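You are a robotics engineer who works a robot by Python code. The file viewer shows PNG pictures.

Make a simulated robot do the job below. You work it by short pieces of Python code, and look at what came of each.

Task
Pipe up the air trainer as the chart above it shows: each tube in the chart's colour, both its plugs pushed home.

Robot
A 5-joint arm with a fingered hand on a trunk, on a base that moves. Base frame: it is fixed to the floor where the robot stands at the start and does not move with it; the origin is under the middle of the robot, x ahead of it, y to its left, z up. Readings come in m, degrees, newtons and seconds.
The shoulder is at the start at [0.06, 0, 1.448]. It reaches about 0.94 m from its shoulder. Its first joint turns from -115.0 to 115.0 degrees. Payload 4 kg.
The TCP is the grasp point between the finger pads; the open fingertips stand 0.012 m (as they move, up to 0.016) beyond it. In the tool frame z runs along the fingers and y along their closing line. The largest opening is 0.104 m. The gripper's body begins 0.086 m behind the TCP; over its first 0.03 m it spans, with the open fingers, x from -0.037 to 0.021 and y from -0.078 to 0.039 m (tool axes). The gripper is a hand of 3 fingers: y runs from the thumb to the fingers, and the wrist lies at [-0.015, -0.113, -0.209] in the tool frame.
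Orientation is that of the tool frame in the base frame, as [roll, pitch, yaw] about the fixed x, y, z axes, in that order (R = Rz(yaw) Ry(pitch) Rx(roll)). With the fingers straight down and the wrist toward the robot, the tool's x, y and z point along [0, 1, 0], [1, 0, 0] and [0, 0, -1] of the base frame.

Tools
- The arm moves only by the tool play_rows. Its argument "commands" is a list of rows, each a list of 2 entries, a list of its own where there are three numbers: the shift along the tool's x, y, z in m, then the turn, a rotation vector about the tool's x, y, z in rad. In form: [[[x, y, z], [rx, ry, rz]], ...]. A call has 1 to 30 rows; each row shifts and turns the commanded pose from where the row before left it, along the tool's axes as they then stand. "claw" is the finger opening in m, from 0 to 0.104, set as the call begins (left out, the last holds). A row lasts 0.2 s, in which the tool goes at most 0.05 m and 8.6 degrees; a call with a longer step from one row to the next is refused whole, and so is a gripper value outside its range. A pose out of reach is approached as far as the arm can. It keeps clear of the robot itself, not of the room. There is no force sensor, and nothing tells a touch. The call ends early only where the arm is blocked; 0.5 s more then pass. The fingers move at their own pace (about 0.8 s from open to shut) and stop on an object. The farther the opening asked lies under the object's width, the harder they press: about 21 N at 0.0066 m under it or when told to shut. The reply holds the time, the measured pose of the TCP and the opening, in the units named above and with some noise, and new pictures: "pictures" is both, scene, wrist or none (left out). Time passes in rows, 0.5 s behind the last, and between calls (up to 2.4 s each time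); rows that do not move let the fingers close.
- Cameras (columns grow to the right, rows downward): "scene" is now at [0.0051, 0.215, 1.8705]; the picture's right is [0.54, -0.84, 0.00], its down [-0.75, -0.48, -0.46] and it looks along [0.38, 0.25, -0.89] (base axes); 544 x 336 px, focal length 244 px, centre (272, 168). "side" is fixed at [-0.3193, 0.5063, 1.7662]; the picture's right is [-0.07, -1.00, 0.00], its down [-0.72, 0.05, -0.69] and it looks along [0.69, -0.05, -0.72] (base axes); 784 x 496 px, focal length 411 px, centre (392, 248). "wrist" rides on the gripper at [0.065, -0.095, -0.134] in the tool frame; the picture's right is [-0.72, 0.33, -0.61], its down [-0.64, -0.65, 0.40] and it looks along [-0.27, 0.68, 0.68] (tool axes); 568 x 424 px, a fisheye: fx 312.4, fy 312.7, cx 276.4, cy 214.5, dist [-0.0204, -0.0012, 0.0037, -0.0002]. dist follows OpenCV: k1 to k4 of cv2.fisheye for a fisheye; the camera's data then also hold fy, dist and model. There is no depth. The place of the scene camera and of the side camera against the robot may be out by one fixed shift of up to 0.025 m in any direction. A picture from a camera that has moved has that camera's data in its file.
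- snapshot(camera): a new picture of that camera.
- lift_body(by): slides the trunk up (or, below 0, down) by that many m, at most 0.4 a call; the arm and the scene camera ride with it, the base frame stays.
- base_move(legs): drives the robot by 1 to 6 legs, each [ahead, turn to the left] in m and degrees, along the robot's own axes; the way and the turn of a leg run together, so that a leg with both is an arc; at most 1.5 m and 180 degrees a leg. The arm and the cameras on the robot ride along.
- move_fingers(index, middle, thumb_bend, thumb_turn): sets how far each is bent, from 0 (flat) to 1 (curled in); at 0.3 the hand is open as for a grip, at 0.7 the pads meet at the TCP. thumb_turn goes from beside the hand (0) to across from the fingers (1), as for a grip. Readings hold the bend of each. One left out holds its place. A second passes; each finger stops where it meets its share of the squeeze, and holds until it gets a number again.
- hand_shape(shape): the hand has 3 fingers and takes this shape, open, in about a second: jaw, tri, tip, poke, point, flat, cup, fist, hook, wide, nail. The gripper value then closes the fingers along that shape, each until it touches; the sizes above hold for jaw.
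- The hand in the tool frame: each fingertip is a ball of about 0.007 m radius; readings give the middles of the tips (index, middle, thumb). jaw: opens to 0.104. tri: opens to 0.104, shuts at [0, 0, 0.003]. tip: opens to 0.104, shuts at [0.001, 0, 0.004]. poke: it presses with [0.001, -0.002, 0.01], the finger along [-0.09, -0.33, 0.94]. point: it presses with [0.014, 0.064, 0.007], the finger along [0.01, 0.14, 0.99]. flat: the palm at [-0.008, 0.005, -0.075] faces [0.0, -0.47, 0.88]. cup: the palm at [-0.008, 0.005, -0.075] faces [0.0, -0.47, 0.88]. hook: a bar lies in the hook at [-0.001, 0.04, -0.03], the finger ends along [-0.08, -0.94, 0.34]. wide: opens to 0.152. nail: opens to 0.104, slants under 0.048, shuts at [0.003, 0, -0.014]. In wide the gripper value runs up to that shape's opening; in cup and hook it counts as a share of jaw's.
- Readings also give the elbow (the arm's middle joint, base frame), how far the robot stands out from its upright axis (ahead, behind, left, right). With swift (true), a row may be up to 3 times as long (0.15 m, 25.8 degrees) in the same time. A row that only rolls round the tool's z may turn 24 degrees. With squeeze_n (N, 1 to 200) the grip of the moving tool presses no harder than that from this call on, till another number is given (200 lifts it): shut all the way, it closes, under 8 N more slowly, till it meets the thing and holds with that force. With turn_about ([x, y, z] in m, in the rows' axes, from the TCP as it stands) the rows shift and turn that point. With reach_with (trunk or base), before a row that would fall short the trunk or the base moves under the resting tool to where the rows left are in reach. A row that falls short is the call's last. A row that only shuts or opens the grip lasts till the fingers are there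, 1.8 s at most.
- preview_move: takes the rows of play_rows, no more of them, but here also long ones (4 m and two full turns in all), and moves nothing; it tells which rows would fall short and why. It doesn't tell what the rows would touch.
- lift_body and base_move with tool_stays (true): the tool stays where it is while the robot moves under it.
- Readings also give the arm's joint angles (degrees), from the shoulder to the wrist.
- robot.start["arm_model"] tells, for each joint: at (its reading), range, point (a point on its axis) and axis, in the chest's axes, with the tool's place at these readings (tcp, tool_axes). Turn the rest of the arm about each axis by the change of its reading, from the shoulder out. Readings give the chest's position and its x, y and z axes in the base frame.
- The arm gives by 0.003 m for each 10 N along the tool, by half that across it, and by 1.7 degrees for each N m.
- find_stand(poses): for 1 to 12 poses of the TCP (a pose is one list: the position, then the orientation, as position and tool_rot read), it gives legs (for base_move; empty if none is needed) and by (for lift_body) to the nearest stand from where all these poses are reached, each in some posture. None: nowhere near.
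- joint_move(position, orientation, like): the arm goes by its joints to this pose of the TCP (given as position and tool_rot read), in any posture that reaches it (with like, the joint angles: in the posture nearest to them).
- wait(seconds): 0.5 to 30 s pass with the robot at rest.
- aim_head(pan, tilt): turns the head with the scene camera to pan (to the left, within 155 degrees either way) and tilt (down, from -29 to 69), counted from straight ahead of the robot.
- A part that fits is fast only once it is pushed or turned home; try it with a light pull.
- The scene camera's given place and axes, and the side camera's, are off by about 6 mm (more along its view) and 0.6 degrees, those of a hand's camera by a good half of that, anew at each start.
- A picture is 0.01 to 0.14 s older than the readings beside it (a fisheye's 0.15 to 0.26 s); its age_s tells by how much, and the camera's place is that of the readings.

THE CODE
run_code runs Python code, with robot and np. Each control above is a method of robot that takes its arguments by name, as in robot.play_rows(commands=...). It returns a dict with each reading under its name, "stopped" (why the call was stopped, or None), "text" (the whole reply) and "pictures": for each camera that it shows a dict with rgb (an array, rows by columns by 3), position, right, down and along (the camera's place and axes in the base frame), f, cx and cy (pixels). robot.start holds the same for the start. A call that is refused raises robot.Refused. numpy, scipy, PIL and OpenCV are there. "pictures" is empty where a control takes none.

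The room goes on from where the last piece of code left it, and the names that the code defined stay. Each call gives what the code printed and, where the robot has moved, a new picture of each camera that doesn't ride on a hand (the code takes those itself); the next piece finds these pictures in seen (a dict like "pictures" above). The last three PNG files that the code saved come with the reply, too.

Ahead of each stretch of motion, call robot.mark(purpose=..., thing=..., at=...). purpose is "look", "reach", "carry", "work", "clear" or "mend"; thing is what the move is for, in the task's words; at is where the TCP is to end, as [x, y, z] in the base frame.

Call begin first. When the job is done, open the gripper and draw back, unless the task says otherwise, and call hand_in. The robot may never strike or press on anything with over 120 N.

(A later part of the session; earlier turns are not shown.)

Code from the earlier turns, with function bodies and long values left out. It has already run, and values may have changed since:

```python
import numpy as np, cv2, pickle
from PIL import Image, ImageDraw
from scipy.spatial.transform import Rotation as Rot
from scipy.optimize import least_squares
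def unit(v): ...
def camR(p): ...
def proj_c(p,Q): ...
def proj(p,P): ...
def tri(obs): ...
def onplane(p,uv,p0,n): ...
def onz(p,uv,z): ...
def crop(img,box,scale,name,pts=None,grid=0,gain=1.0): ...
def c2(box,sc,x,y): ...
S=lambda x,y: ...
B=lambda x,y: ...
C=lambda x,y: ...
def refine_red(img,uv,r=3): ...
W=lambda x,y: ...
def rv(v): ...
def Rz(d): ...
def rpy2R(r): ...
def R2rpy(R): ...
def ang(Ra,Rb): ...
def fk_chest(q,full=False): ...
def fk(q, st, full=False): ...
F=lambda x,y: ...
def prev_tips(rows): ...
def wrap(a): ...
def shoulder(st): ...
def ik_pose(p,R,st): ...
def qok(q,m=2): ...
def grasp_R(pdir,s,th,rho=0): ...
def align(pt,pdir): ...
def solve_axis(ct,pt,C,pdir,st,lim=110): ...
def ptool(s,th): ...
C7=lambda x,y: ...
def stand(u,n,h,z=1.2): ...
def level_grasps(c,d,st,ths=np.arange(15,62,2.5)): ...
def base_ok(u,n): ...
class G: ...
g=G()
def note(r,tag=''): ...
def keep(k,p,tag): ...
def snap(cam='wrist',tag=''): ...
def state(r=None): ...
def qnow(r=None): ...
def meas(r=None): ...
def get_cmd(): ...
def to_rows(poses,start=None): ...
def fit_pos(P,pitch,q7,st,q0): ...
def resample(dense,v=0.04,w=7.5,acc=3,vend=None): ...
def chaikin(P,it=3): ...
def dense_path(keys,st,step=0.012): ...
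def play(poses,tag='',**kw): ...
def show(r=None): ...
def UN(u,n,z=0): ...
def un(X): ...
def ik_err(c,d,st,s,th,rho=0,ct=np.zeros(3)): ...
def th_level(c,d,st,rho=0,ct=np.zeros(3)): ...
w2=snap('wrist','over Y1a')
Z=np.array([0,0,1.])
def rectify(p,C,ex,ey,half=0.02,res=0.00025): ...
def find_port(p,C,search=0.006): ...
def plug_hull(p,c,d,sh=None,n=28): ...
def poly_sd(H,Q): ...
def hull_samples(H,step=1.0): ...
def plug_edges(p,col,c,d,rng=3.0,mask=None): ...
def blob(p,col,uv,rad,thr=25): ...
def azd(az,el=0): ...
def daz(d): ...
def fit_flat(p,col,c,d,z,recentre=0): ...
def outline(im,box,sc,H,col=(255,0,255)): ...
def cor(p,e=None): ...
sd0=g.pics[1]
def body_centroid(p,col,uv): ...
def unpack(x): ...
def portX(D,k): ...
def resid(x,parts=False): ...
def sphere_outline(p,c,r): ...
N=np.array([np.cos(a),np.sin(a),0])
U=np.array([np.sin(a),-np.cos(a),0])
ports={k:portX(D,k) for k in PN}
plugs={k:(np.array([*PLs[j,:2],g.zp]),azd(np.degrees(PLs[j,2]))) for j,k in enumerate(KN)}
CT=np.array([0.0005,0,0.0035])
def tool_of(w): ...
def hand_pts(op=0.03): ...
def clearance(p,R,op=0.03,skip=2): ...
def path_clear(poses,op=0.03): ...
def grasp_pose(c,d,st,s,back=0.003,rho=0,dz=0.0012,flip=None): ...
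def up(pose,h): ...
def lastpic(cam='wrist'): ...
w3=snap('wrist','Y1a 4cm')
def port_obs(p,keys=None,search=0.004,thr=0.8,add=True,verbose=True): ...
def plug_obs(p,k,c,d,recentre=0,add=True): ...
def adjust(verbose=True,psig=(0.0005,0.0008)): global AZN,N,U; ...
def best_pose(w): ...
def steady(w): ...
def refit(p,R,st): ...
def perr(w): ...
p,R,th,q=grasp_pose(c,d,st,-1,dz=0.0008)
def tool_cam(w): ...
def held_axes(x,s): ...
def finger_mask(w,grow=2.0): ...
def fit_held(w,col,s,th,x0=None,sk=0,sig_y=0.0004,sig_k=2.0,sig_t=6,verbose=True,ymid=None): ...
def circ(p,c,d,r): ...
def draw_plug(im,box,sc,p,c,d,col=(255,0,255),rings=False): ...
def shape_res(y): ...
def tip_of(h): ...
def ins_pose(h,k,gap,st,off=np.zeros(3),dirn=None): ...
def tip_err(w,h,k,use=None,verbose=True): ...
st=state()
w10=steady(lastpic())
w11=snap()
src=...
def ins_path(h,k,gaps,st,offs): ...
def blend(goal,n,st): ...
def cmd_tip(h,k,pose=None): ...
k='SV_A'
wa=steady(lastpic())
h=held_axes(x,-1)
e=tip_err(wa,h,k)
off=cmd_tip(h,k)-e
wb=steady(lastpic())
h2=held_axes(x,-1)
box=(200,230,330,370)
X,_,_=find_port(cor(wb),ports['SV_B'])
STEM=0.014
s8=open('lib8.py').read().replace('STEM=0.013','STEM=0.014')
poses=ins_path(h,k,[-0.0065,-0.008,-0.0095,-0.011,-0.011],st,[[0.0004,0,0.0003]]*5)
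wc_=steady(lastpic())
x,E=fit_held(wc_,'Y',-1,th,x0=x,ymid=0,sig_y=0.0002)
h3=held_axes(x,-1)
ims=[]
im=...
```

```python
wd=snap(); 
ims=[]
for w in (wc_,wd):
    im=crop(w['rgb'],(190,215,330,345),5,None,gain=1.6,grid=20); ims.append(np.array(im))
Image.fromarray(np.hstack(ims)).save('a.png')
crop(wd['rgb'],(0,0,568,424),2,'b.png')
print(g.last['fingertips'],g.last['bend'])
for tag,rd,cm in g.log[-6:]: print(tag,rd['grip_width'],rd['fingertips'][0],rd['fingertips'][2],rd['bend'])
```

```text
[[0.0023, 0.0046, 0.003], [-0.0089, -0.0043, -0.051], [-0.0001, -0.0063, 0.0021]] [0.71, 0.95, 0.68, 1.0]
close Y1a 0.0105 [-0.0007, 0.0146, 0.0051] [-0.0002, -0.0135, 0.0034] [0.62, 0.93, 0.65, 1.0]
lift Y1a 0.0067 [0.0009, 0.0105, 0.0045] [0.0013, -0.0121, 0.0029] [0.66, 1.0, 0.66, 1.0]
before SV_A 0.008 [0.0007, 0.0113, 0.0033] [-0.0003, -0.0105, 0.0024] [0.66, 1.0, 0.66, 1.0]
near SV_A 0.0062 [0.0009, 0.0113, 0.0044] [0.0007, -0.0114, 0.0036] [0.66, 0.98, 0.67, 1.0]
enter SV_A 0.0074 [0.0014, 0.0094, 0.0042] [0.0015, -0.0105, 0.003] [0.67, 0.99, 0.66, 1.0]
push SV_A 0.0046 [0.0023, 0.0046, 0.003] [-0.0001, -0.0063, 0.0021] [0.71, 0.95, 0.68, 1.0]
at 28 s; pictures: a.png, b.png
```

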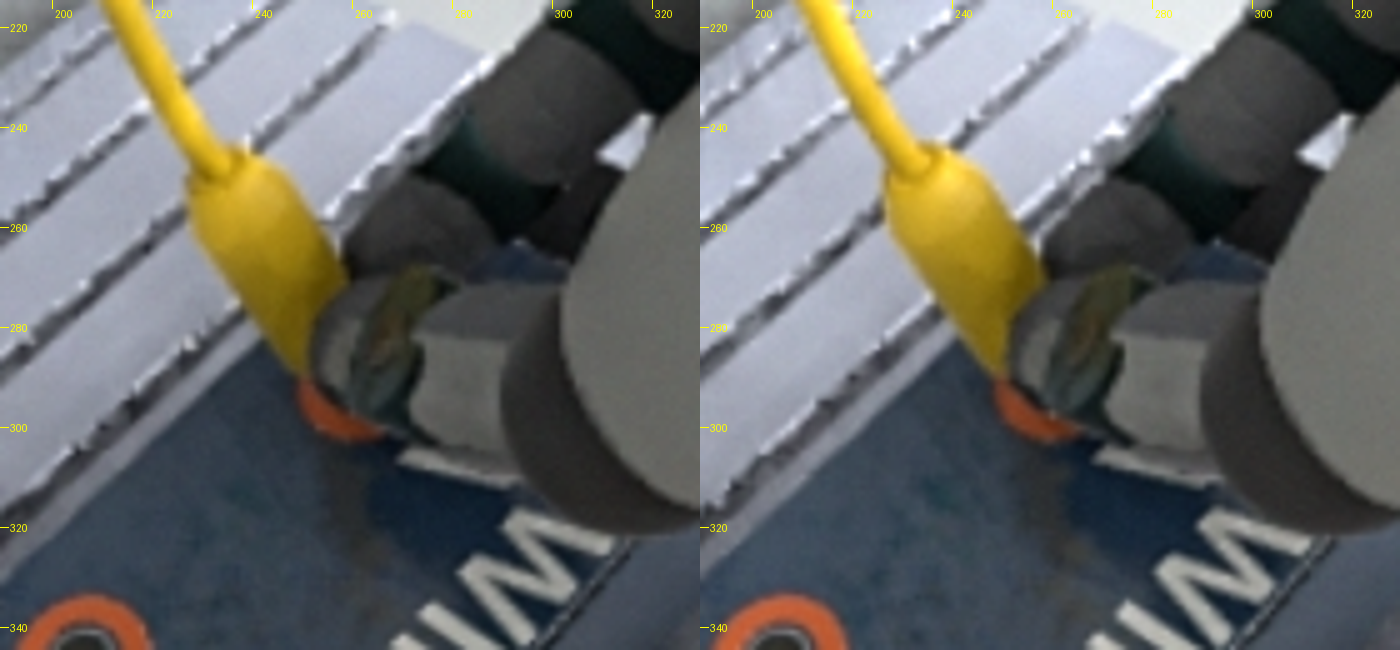

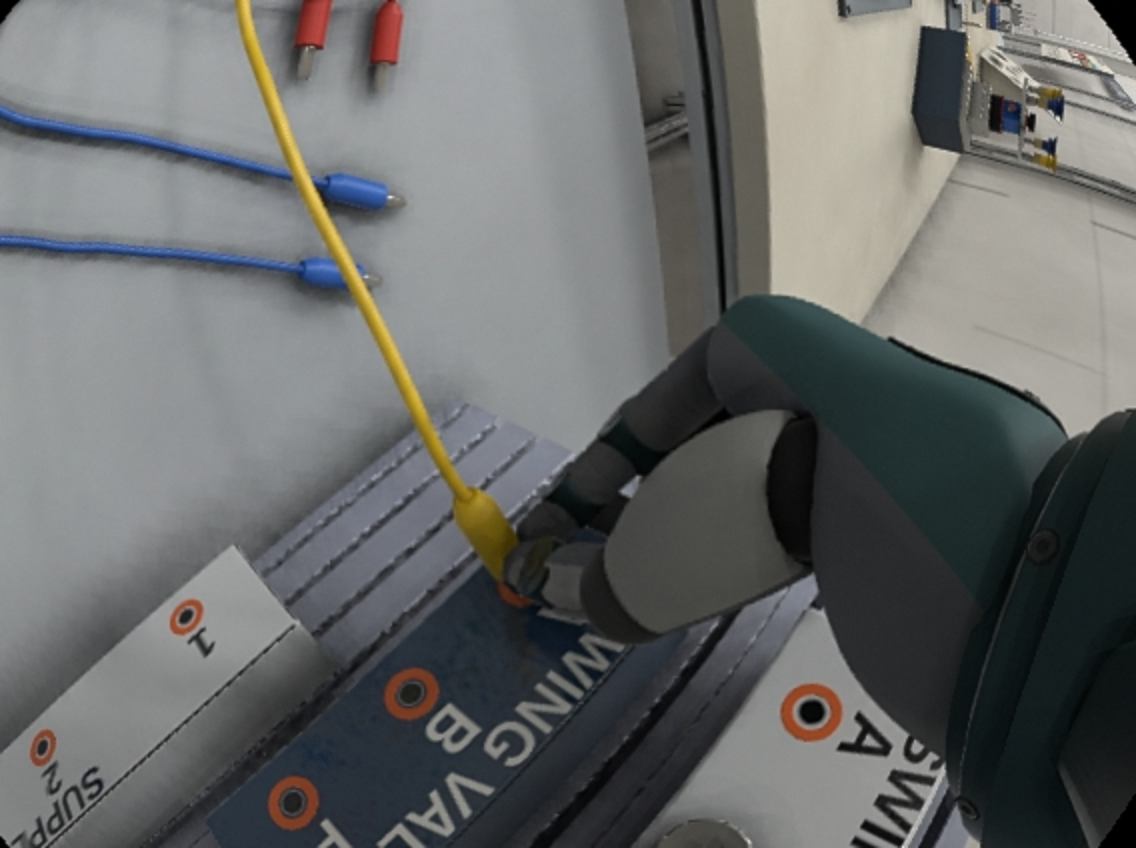

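```python
src=r'''
def mended(w,use=None):
    """wrist picture with its place mended by the ports it sees"""
    obs=port_obs(w,use,add=False,verbose=False); pc=cor(w); ks=list(obs)
    if not ks: return pc
    X=np.array([ports[j] for j in ks]); uv=np.array([obs[j][1] for j in ks])
    f=lambda e:np.r_[((proj(cor(pc,e),X)-uv)/0.3).ravel(),e[:3]/0.0007,e[3:]/0.001]
    q=cor(pc,least_squares(f,np.zeros(6),x_scale=1e-3,loss='soft_l1').x); q['seen']=ks; return q
def in_port(x,k):
    d=azd(x[1],x[2]); return ports[k]+UN(x[3],0,x[4])+d*(x[0]-0.012-STEM),d
def fit_inport(w,col,k,x0=(0.013,0,0,0,0),mask=True,pc=None,sig=(8,8),verbose=True):
    """plug whose axis goes through port k: depth of the stem, azimuth, elevation"""
    pc=pc or mended(w); x=np.array(x0,float); m=finger_mask(w) if mask else None
    for rng in(8,5,3,2,1.5):
        E=plug_edges(pc,col,*in_port(x,k),rng,m)
        if len(E)<10: print('plug not found'); return x,pc,E
        f=lambda x:np.r_[poly_sd(plug_hull(pc,*in_port(x,k)),E)/0.6,x[3:]/0.0005,(x[1]-x0[1])/sig[0],(x[2]-x0[2])/sig[1]]
        so=least_squares(f,x,x_scale=[1e-3,3,3,1e-3,1e-3],loss='soft_l1'); x=so.x
    if verbose: print('pic',w['id'],k,'depth %.1f mm az %.1f el %.1f off'%(x[0]*1e3,x[1],x[2]),np.round(x[3:]*1e3,1),'n',len(E),'rms %.2f'%(np.sqrt(np.mean(np.minimum(f(x)[:len(E)]*.6,1)**2))),'sd',np.round(np.sqrt(np.diag(np.linalg.inv(so.jac.T@so.jac)))[:3]*[1e3,1,1],1))
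    return x,pc,E
'''
open('lib11.py','w').write(src); exec(src)
xi,pc,E=fit_inport(wd,'Y',k,(0.004,-10,20,0,0),sig=(20,20))
box=(200,220,300,320); im=crop(wd['rgb'],box,8,None,gain=1.5); draw_plug(im,box,8,pc,*in_port(xi,k),rings=True); outline(im,box,8,circ(pc,ports[k],N,0.00875),(0,255,0)); im.save('a.png')
c_,d_=in_port(xi,k); pt,Rt=tool_of(wd); print('plug in tool',Rt.T@(c_-pt),Rt.T@d_)
fit_inport(wb,'Y',k,(0.003,0,0,0,0));
print('tool axes unz',[un(v) for v in Rt.T])
```

```text
pic 22 SV_A depth 4.3 mm az 4.4 el 10.7 off [ 0.6 -0.1] n 91 rms 0.14 sd [0.8 0.7 2. ]
plug in tool [ 0.0118 -0.0006  0.0084] [-0.891   0.0098  0.4539]
pic 20 SV_A depth 2.7 mm az -1.6 el -0.8 off [-0. -0.] n 60 rms 0.21 sd [1.1 1.1 1.6]
tool axes unz [array([ 0.2274, -0.7825, -0.5797]), array([-0.9263,  0.0098, -0.3766]), array([ 0.3004,  0.6226, -0.7226])]
at 28 s; pictures: a.png
```

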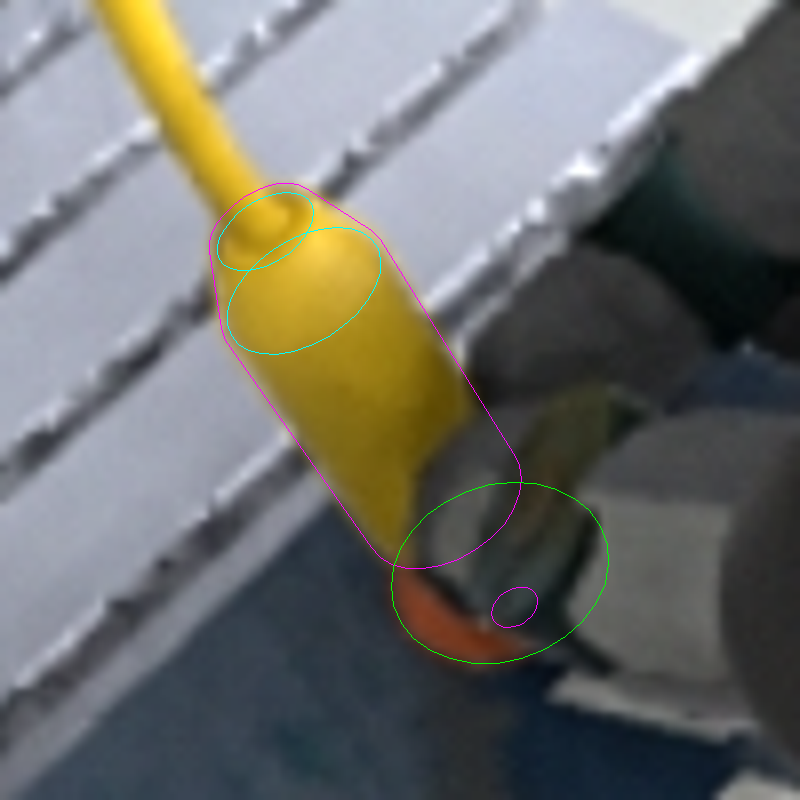

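```python
robot.mark(purpose='mend',thing='yellow plug at swing valve A, grip anew',at=[float(v) for v in c_])
r=play([refit(g.cmd[0]+0.002*Z,g.cmd[1],st)]*2,'open SV_A',claw=0.021,pictures='wrist'); show()
we=steady(lastpic())
xi,pc,E=fit_inport(we,'Y',k,xi,sig=(20,20))
box=(170,200,330,340); im=crop(we['rgb'],box,6,None,gain=1.5); draw_plug(im,box,6,pc,*in_port(xi,k)); im.save('a.png')
```

```text
t 28.9 tcp unz [-0.3686  0.7438  0.941 ] err mm (u,n,z) [-0.8 -1.2 -0.5] rot err [ 0.25  0.09 -0.17] w 0.0194 q [-66.1  75.7  36.9  30.7 -76.9] chest [ 0.0003  0.0003 -0.0115  1.2   ]
pic 23 SV_A depth 1.1 mm az 7.0 el -0.7 off [-0.7 -2.8] n 111 rms 0.69 sd [1.  0.6 1.4]
at 29 s; pictures: scene, side, a.png
```

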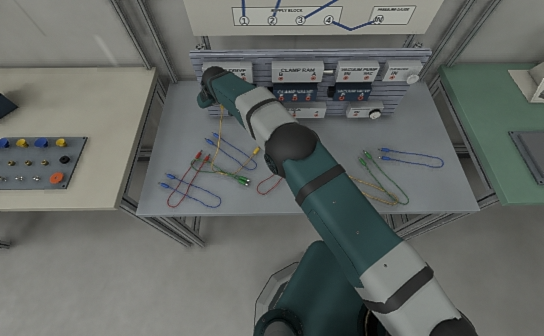

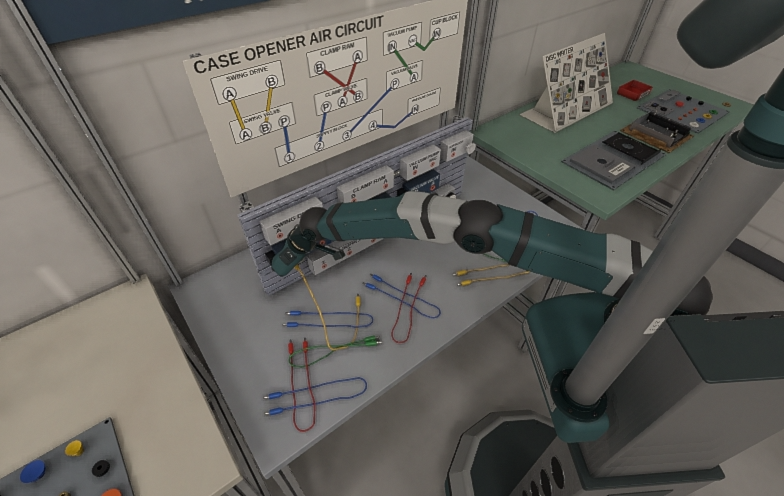

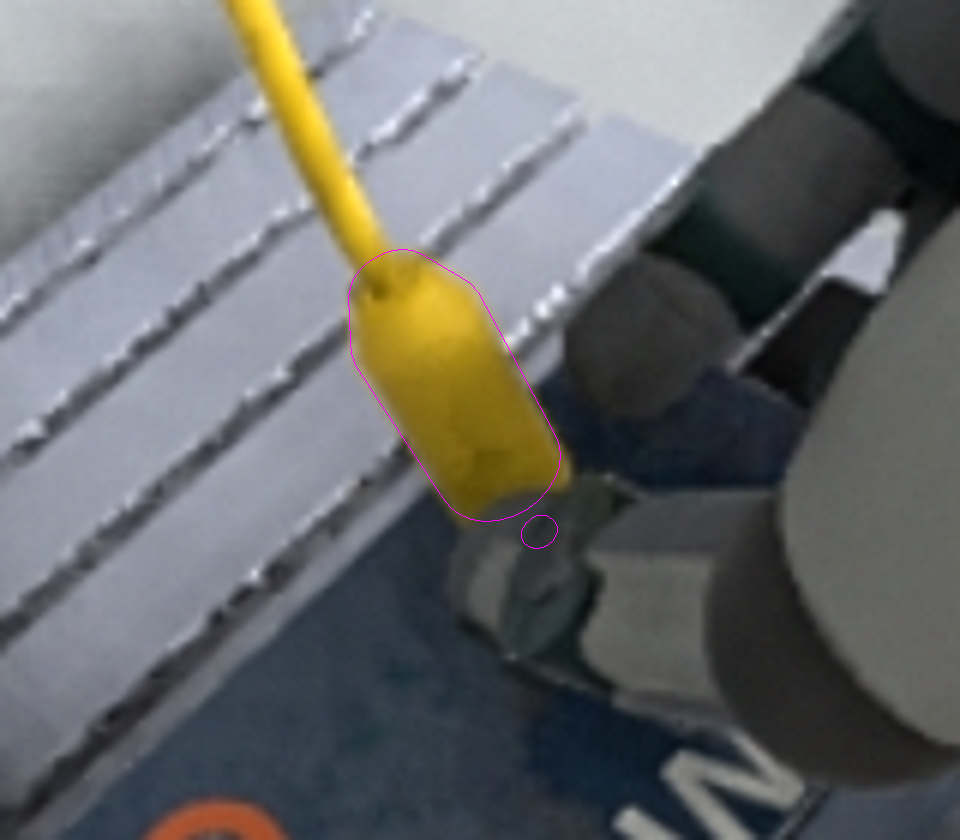

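```python
wf=snap(); print(np.abs(wf['rgb'].astype(float)-we['rgb']).mean())
ims=[]; box=(200,220,300,320)
for x0 in [(0.004,0,20,0,0),(0.003,0,30,0,0)]:
    xi,pc,E=fit_inport(wf,'Y',k,x0,sig=(20,20))
    im=crop(wf['rgb'],box,6.5,None,gain=1.5,pts=[(*e,'',(0,0,255)) for e in E[::2]]); draw_plug(im,box,6.5,pc,*in_port(xi,k),rings=True); ims.append(np.array(im))
Image.fromarray(np.hstack(ims)).save('a.png')
```

```text
5.706028822304899
pic 24 SV_A depth 1.2 mm az 7.0 el -0.8 off [-0.7 -2.9] n 111 rms 0.68 sd [1.  0.6 1.3]
pic 24 SV_A depth 1.2 mm az 7.0 el -0.9 off [-0.7 -3. ] n 111 rms 0.68 sd [1.  0.6 1.3]
at 29 s; pictures: a.png
```

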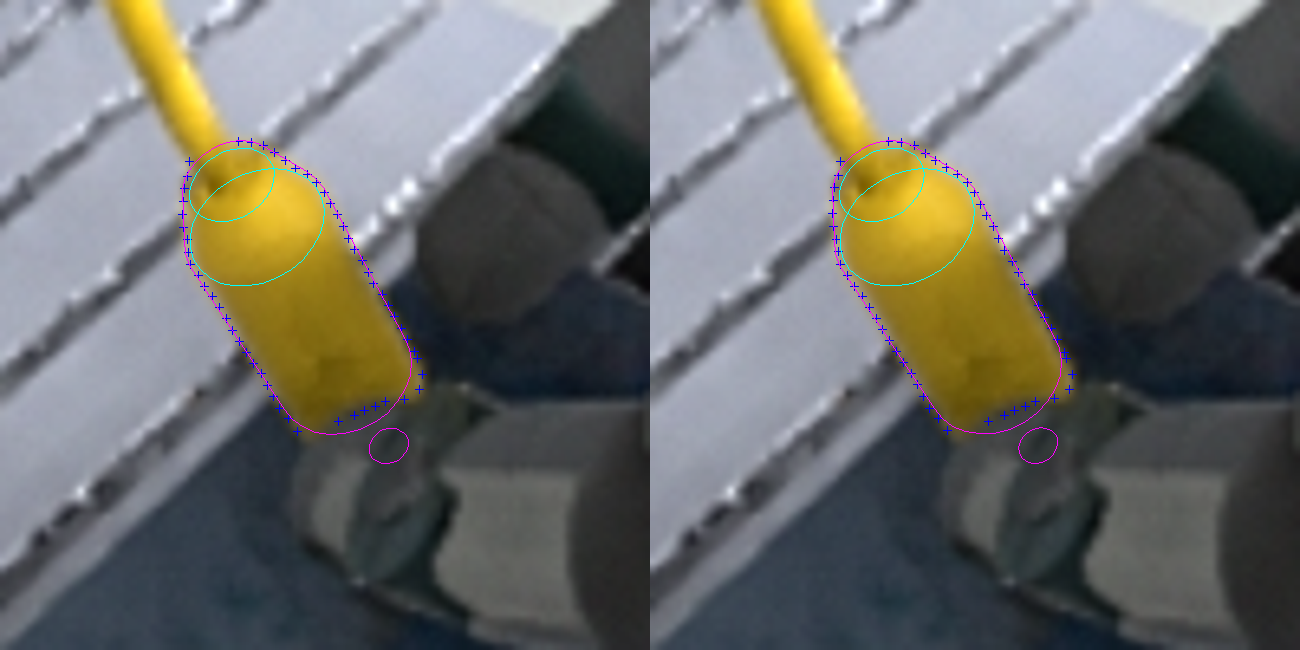

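```python
s8=open('lib8.py').read().replace('grow=2.0','grow=5.0'); open('lib8.py','w').write(s8); exec(s8)
xi,pc,E=fit_inport(wf,'Y',k,(0.004,4,10,0,0),sig=(20,20))
c_,d_=in_port(xi,k)
def e_of(pt): 
    e=unit(np.cross(pt,[0,1,0])); return e if e[2]<0 else -e
pt_=ptool(-1,38); ct_=CT+0.003*e_of(pt_)
o=solve_axis(ct_,pt_,c_-0.004*d_,d_,st)[0]; print(un(o[1]-g.cmd[0]),ang(o[2],g.cmd[1]),o[3],clearance(o[1],o[2],0.02))
hh=(ct_+0.004*pt_,pt_); gp=ins_pose(hh,k,-0.014,st); print(ik_pose(*gp,st),clearance(*gp,0.012,skip=0))
```

```text
pic 24 SV_A depth 3.2 mm az 3.9 el 6.6 off [ 0.5 -0.1] n 99 rms 0.17 sd [0.8 0.6 1.3]
[ 0.0044 -0.01   -0.0115] 7.245170727768518 [-66.3018  70.016   52.9023  15.6241 -82.176 ] (np.float64(0.143), 2, np.float64(0.028), 7)
(array([-65.9228,  77.8009,  34.0267,  32.702 , -77.6022]), np.float64(-2.213328976354547e-10)) (np.float64(0.139), 0, np.float64(0.009), 1)
at 29 s; pictures: none, as the robot has not moved
```

```python
poses=blend((o[1],o[2]),5,st)
r=play(poses+[poses[-1]],'regrip SV_A',pictures='wrist'); show()
wg=steady(lastpic()); xi,pc,E=fit_inport(wg,'Y',k,xi,sig=(5,3))
def rel(w,pc,c,d):
    tc=tool_cam(w); Rw=camR(tc)@camR(pc).T; ct=tc['position']+Rw@(c-pc['position']); dt=Rw@d
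    print('in tool: along %.1f up %.1f y %.1f tilt %.1f skew %.1f'%(1e3*(ct-CT)@dt,1e3*(ct-CT)@e_of(dt),1e3*ct[1],np.degrees(np.arctan2(dt[2],abs(dt[0]))),np.degrees(np.arcsin(dt[1])))); return ct,dt
rel(wg,pc,*in_port(xi,k))
r=play([poses[-1]]*3,'close SV_A',claw=0.0,squeeze_n=18,pictures='wrist'); show(); print(r['fingertips'])
wh=steady(lastpic()); xi,pc,E=fit_inport(wh,'Y',k,xi,sig=(5,3)); h=rel(wh,pc,*in_port(xi,k))
box=(200,220,330,340); ims=[]
for w in (wg,wh):
    im=crop(w['rgb'],box,5,None,gain=1.4); ims.append(np.array(im))
Image.fromarray(np.hstack(ims)).save('a.png')
```

```text
t 30.2 tcp unz [-0.3655  0.7361  0.9299] err mm (u,n,z) [-2.1  1.  -0.1] rot err [ 0.02 -0.16  0.19] w 0.022 q [-66.3  70.2  52.3  15.9 -82.3] chest [0.0003 0.0003 0.     1.2   ]
pic 25 SV_A depth 2.9 mm az 4.8 el 8.1 off [ 0.1 -0.1] n 65 rms 0.21 sd [1.1 0.9 1.6]
in tool: along 2.3 up 2.1 y -1.7 tilt 36.2 skew 0.2
t 32.0 tcp unz [-0.3638  0.7353  0.9304] err mm (u,n,z) [-0.5  0.3  0.4] rot err [-0.02 -0.05  0.15] w 0.0083 q [-66.3  70.2  52.3  15.9 -82.3] chest [ 0.0004  0.0002 -0.0057  1.2   ]
[[0.002, 0.0087, 0.0032], [-0.0092, -0.0032, -0.0537], [-0.0006, -0.0131, 0.0025]]
pic 26 SV_A depth 2.7 mm az 3.8 el 6.5 off [-0.   0.1] n 51 rms 0.21 sd [1.2 1.1 1.6]
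in tool: along 1.5 up 2.8 y -0.8 tilt 38.2 skew -0.2
at 32 s; pictures: scene, side, a.png
```

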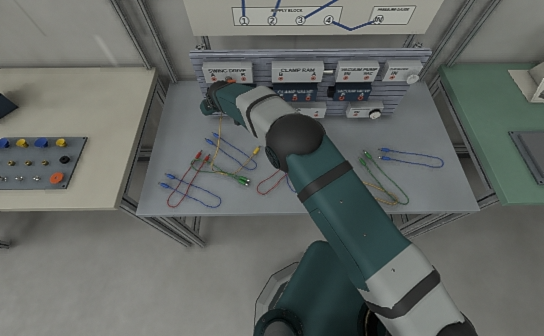

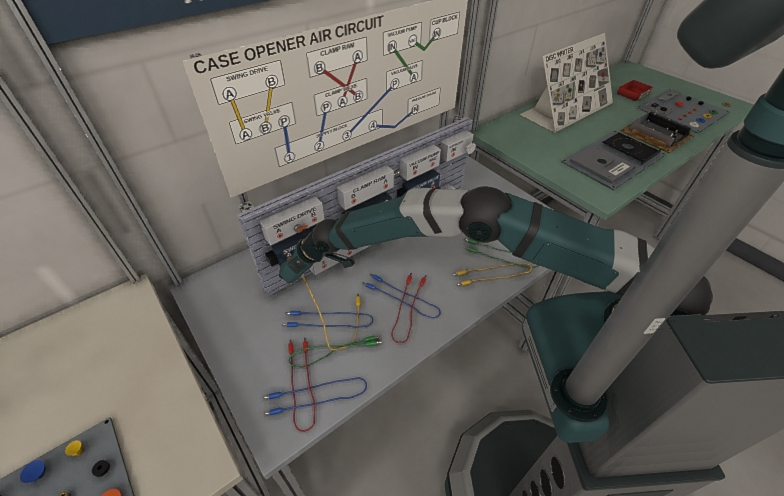

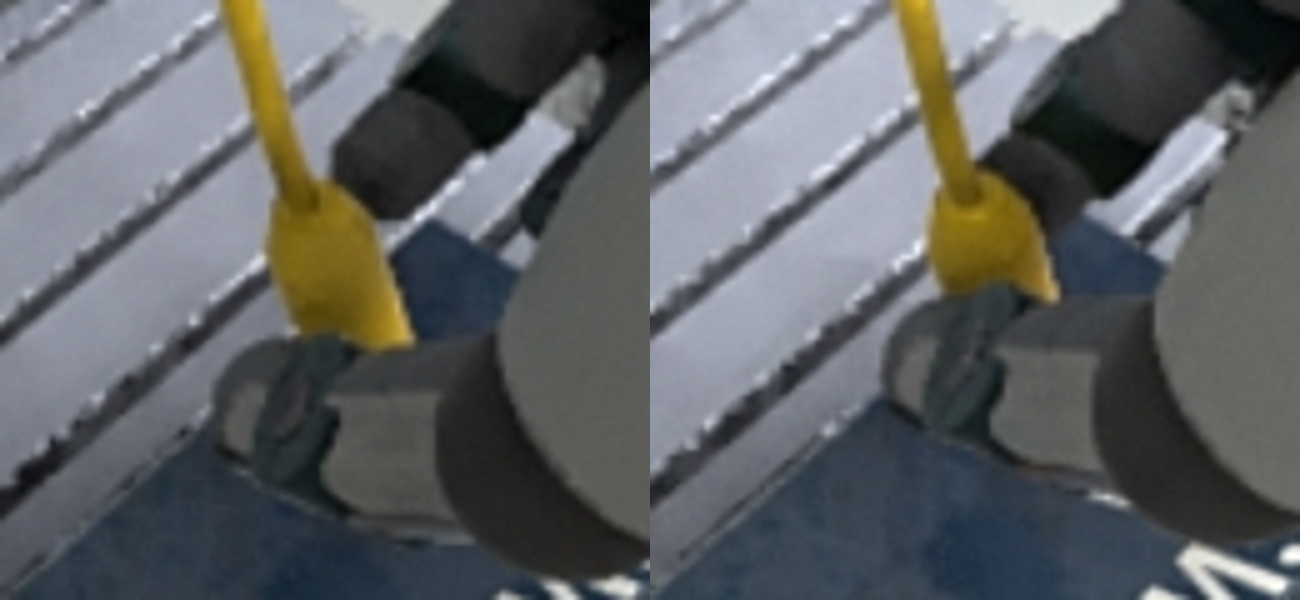

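```python
robot.mark(purpose='work',thing='push yellow plug into swing valve A',at=[float(v) for v in ins_pose(h,k,-0.014,st)[0]])
poses=blend(ins_pose(h,k,-0.003,st),3,st)+ins_path(h,k,[-0.0045,-0.006,-0.0075,-0.009,-0.009],st,[[0,0,0]]*5)
r=play(poses,'push SV_A',pictures='wrist'); show(); print(r['fingertips'])
wi=steady(lastpic()); xi,pc,E=fit_inport(wi,'Y',k,(0.007,0,0,0,0),sig=(5,3)); h2=rel(wi,pc,*in_port(xi,k))
ims=[]
for w in (wh,wi):
    im=crop(w['rgb'],box,5,None,gain=1.4); ims.append(np.array(im))
Image.fromarray(np.hstack(ims)).save('a.png')
```

```text
t 33.7 tcp unz [-0.3668  0.7431  0.9335] err mm (u,n,z) [-0.2  0.1  0.2] rot err [-0.05  0.21 -0.3 ] w 0.0088 q [-66.1  76.8  35.9  31.8 -77.4] chest [-0.0002 -0.0002  0.0172  1.2   ]
[[0.002, 0.0087, 0.0032], [-0.0088, -0.0036, -0.0585], [0.0021, -0.0116, 0.0019]]
pic 27 SV_A depth 4.8 mm az -2.3 el -0.7 off [-0.  0.] n 45 rms 0.11 sd [1.1 1.2 1.6]
in tool: along -0.3 up 2.4 y -1.1 tilt 39.4 skew -1.9
at 34 s; pictures: scene, side, a.png
```

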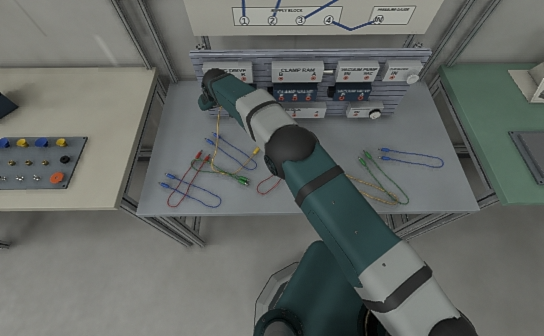

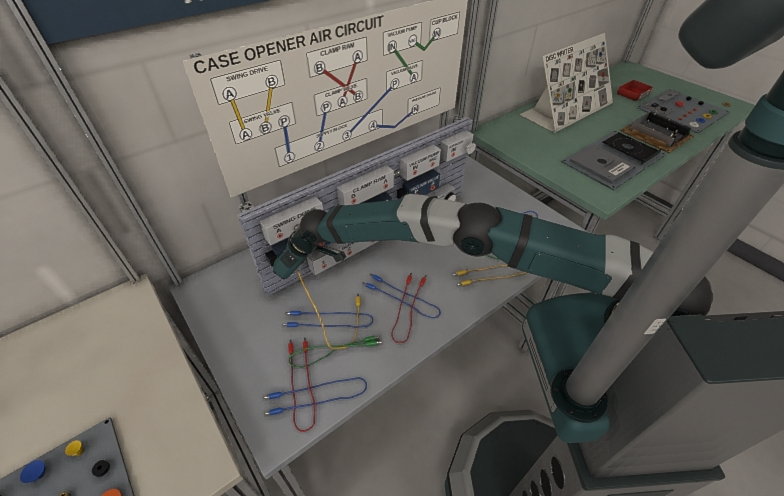

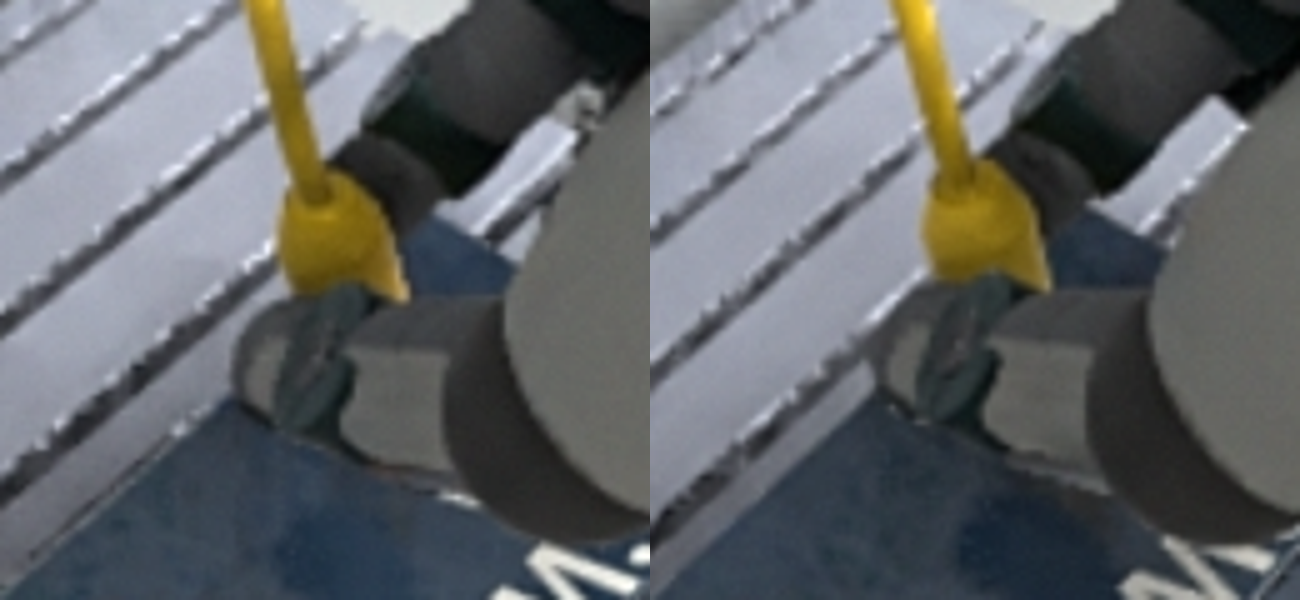

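```python
wj=snap(); xi,pc,E=fit_inport(wj,'Y',k,(0.007,0,0,0,0),sig=(5,3)); h2=rel(wj,pc,*in_port(xi,k))
x,E=fit_held(wj,'Y',-1,38,ymid=-0.0008,sig_y=0.0003); tip_err(wj,held_axes(x,-1),k); tip_err(wj,h,k); tip_err(wi,h,k); tip_err(wh,h,k)
```

```text
pic 28 SV_A depth 5.0 mm az -2.5 el -0.5 off [ 0. -0.] n 45 rms 0.13 sd [1.2 1.3 1.8]
in tool: along -0.1 up 2.3 y -1.1 tilt 39.3 skew -2.2
held: along 1.4 up 2.5 y -0.8 mm, tilt 40.0 skew -1.0, n 45 rms 0.21, sd [0.4 0.3 0.5 1.7 1.8]
pic 28 tip-port mm [-0.3  4.8 -0.8] by readings [ 0.6  6.5 -0.9] cmd [ 0.9  7.2 -1.2] az -1.7 el -1.6 ['SD_A', 'SV_B', 'SV_P', 'S1', 'S2'] res 0.09
pic 28 tip-port mm [-1.2  6.7  0.4] by readings [-0.3  8.4  0.3] cmd [0. 9. 0.] az -0.2 el -0.2 ['SD_A', 'SV_B', 'SV_P', 'S1', 'S2'] res 0.09
pic 27 tip-port mm [-1.2  6.7  0.4] by readings [-0.2  8.5  0.4] cmd [0. 9. 0.] az -0.2 el -0.2 ['SD_A', 'SV_B', 'SV_P', 'S1', 'S2'] res 0.06
pic 26 tip-port mm [-0.2  2.7  0.4] by readings [1.2 2.4 0.3] cmd [1.3 0.8 0.1] az 3.8 el 6.5 ['SD_A', 'SV_B', 'SV_P', 'S1'] res 0.06
at 34 s; pictures: none, as the robot has not moved
```

```python
poses=ins_path(h,k,[-0.0102,-0.0114,-0.0126,-0.014,-0.014],st,[[0.0005,0,0]]+[[0.001,0,0]]*4)
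r=play(poses,'push SV_A',squeeze_n=21,pictures='none'); show(); print(r['fingertips'])
wk=steady(snap()); xi,pc,E=fit_inport(wk,'Y',k,(0.008,0,0,0,0),sig=(5,3)); h2=rel(wk,pc,*in_port(xi,k)); tip_err(wk,h,k)
ims=[]
for w in (wj,wk):
    im=crop(w['rgb'],box,5,None,gain=1.4); ims.append(np.array(im))
Image.fromarray(np.hstack(ims)).save('a.png')
```

```text
t 35.0 tcp unz [-0.3656  0.7432  0.9329] err mm (u,n,z) [-0.  -4.7 -0.4] rot err [-0.06  0.26 -0.01] w 0.0087 q [-66.   77.7  34.1  33.  -77.7] chest [-0.0015 -0.0008  0.0229  1.1998]
[[0.0006, 0.0091, 0.0029], [-0.008, -0.0018, -0.0594], [0.0021, -0.0116, 0.0019]]
pic 29 SV_A depth 7.6 mm az -0.8 el 0.5 off [-0.1  0. ] n 45 rms 0.20 sd [1.2 1.3 1.9]
in tool: along -0.0 up 2.6 y -0.9 tilt 37.6 skew -1.2
pic 29 tip-port mm [-0.5  9.3 -0.2] by readings [ 0.5  9.2 -0. ] cmd [ 1. 14.  0.] az -0.1 el -0.3 ['SD_A', 'SV_B', 'SV_P', 'S1', 'S2'] res 0.11
at 35 s; pictures: scene, side, a.png
```

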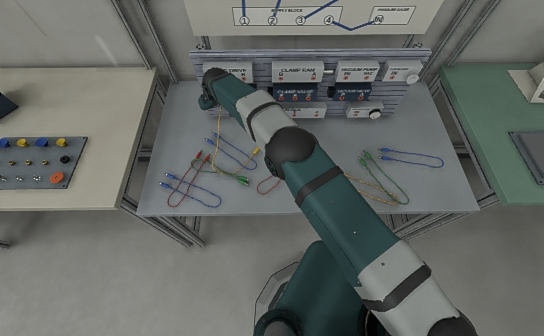

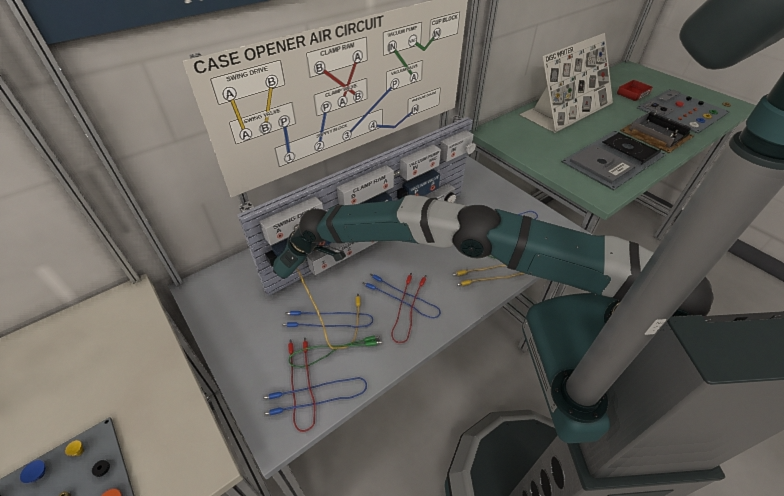

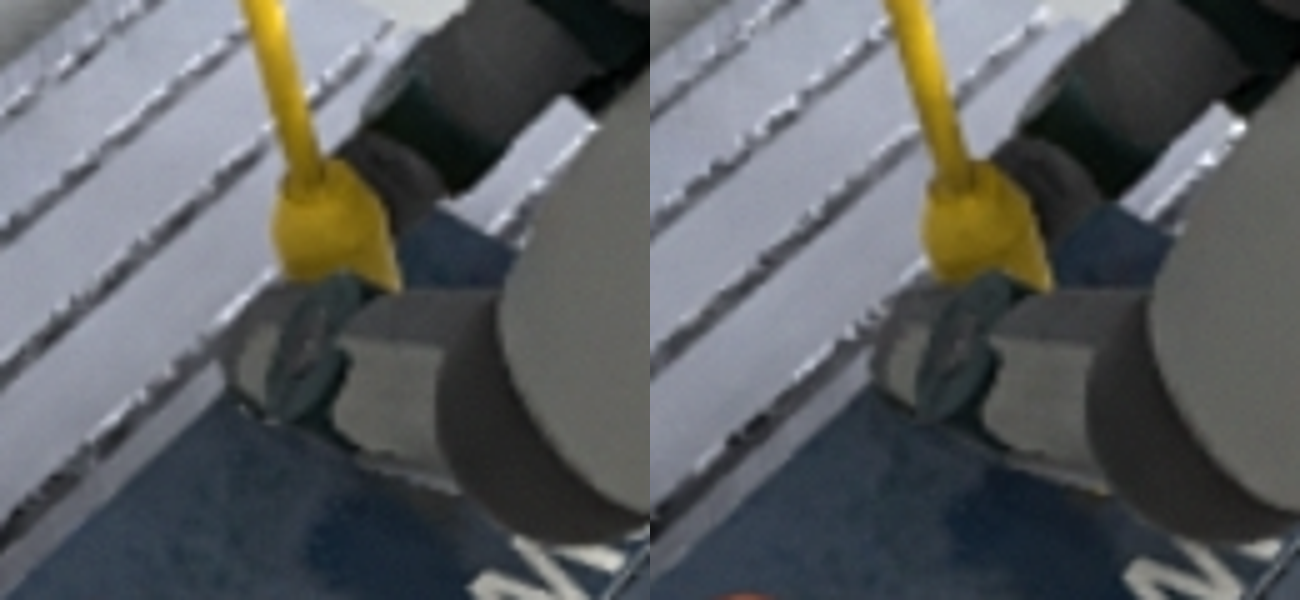

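```python
def look(col,k,h,d0):
    w=steady(snap()); xi,pc,E=fit_inport(w,col,k,(d0,0,0,0,0),sig=(4,3)); h2=rel(w,pc,*in_port(xi,k)); tip_err(w,h,k); return w,xi
poses=ins_path(h,k,[-0.0155,-0.017,-0.0185,-0.020,-0.020],st,[[0.001,0,0]]*5)
r=play(poses,'push SV_A',pictures='none'); show(); print(r['fingertips'])
wl,xi=look('Y',k,h,0.012)
ims=[]
for w in (wk,wl):
    im=crop(w['rgb'],box,5,None,gain=1.4); ims.append(np.array(im))
Image.fromarray(np.hstack(ims)).save('a.png')
```

```text
t 36.1 tcp unz [-0.3671  0.7499  0.9331] err mm (u,n,z) [-1.5 -4.1 -0.2] rot err [-0.27  0.23 -0.04] w 0.0089 q [-65.8  80.3  28.8  35.8 -78.1] chest [-0.0012 -0.0007  0.      1.1998]
[[0.0009, 0.0078, 0.0035], [-0.008, -0.0018, -0.0594], [0.0031, -0.0126, 0.0027]]
pic 30 SV_A depth 10.0 mm az -0.7 el -1.0 off [-0.1  0. ] n 46 rms 0.19 sd [1.  1.2 1.8]
in tool: along -1.3 up 2.4 y -1.6 tilt 39.0 skew -0.7
pic 30 tip-port mm [-1.2 12.9  0.2] by readings [-0.3 15.6  1. ] cmd [ 1. 20.  0.] az 0.0 el -0.3 ['SD_A', 'SV_B', 'SV_P'] res 0.19
at 36 s; pictures: scene, side, a.png
```

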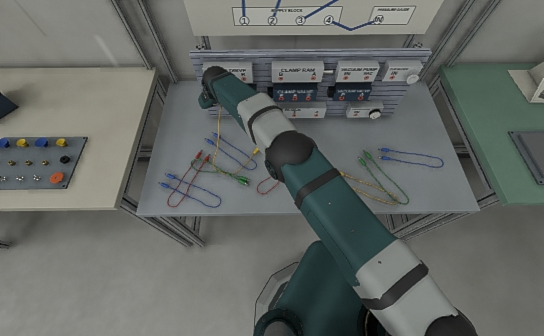

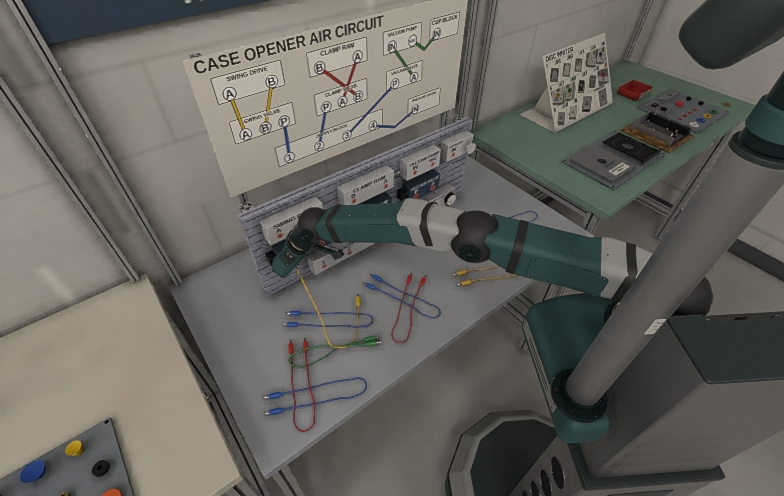

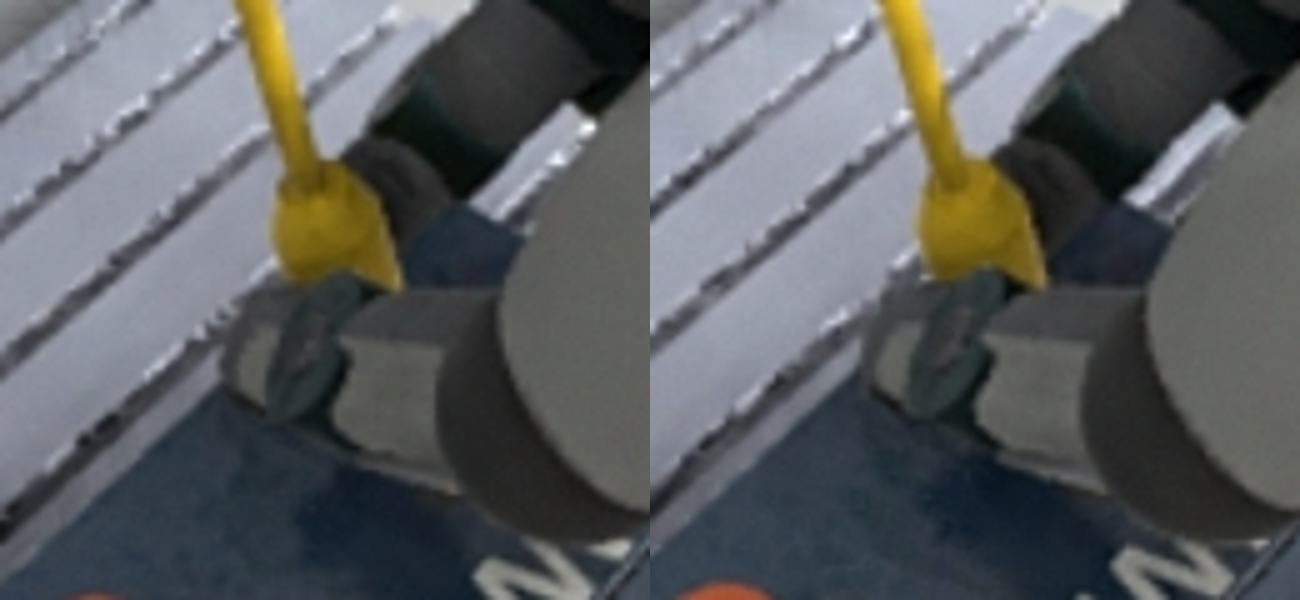

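```python
dn=snap('side')
print([np.round(find_port(cor(dn),ports[j])[1]-find_port(cor(sd0),ports[j])[1],2) for j in('SD_A','CR_B','CR_A','CB_IN')])
poses=ins_path(h,k,[-0.0213,-0.0226,-0.0239,-0.025,-0.025],st,[[0.0015,0,0]]*5); print(ik_pose(*poses[-1],st))
r=play(poses,'push SV_A',pictures='none'); show(); print(r['fingertips'])
wm,xi=look('Y',k,h,0.012)
ims=[]
for w in (wl,wm):
    im=crop(w['rgb'],box,5,None,gain=1.4); ims.append(np.array(im))
Image.fromarray(np.hstack(ims)).save('a.png')
```

```text
[array([ 0.01, -0.03]), array([ 0.  , -0.12]), array([ 0.01, -0.03]), array([0.01, 0.06])]
(array([-65.4037,  86.2345,  17.3341,  41.2256, -78.537 ]), np.float64(-7.572270749824484e-11))
t 37.5 tcp unz [-0.3671  0.7515  0.934 ] err mm (u,n,z) [-2.  -7.5  0.7] rot err [-0.31  0.26  0.05] w 0.0091 q [-65.7  84.2  21.3  39.7 -78.3] chest [-0.0018 -0.001   0.0172  1.1982]
[[0.0009, 0.0078, 0.0035], [-0.008, -0.0018, -0.0594], [0.0054, -0.0127, 0.0028]]
pic 32 SV_A depth 13.3 mm az 0.1 el -0.7 off [-0. -0.] n 48 rms 0.17 sd [0.9 1.2 1.8]
in tool: along -3.8 up 1.8 y -1.7 tilt 38.4 skew -0.0
pic 32 tip-port mm [-1.2 18.6  0.5] by readings [-0.8 18.3  0.2] cmd [ 1.5 25.   0. ] az 0.1 el -0.4 ['SD_A', 'SV_B', 'SV_P', 'S1', 'S2'] res 0.06
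at 37 s; pictures: scene, side, a.png
```

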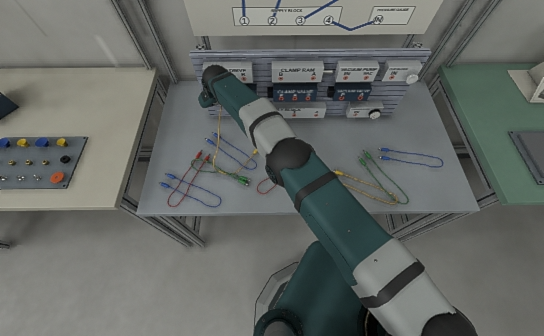

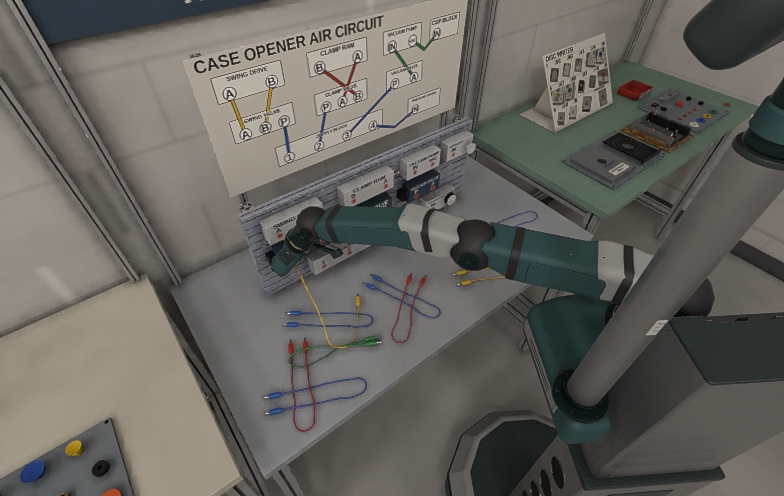

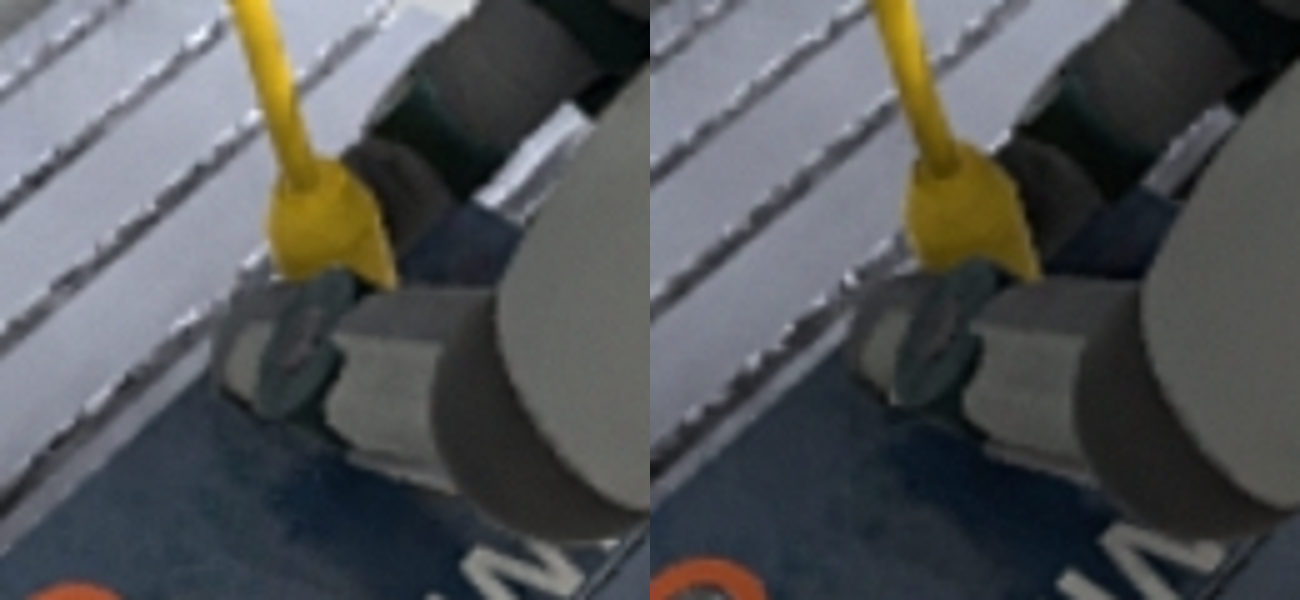

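```python
poses=ins_path(h,k,[-0.021,-0.017,-0.0135,-0.011,-0.011],st,[[0.001,0,0]]+[[0.0,0,0]]*4)
r=play(poses,'tug SV_A',pictures='none'); show(); print(r['fingertips'])
wn,xi=look('Y',k,h,0.013)
ims=[]
for w in (wm,wn):
    im=crop(w['rgb'],box,5,None,gain=1.4); ims.append(np.array(im))
Image.fromarray(np.hstack(ims)).save('a.png')
```

```text
t 38.7 tcp unz [-0.3645  0.7477  0.933 ] err mm (u,n,z) [ 2.1  2.7 -0.3] rot err [ 0.16 -0.19  0.03] w 0.0082 q [-65.9  77.7  34.2  32.4 -78. ] chest [ 0.0011 -0.0004 -0.0573  1.1994]
[[0.0, 0.0084, 0.0028], [-0.008, -0.0018, -0.0594], [0.0011, -0.0116, 0.0013]]
pic 33 SV_A depth 13.2 mm az 1.8 el -1.1 off [ 0.2 -0. ] n 45 rms 0.23 sd [1.1 1.3 1.9]
in tool: along 0.2 up 2.9 y -0.5 tilt 38.7 skew 2.0
pic 33 tip-port mm [ 1.  14.5  0.3] by readings [ 1.8 14.2  0.6] cmd [ 0. 11.  0.] az 0.1 el 0.2 ['SD_A', 'SV_B', 'SV_P', 'S1', 'S2'] res 0.06
at 39 s; pictures: scene, side, a.png
```

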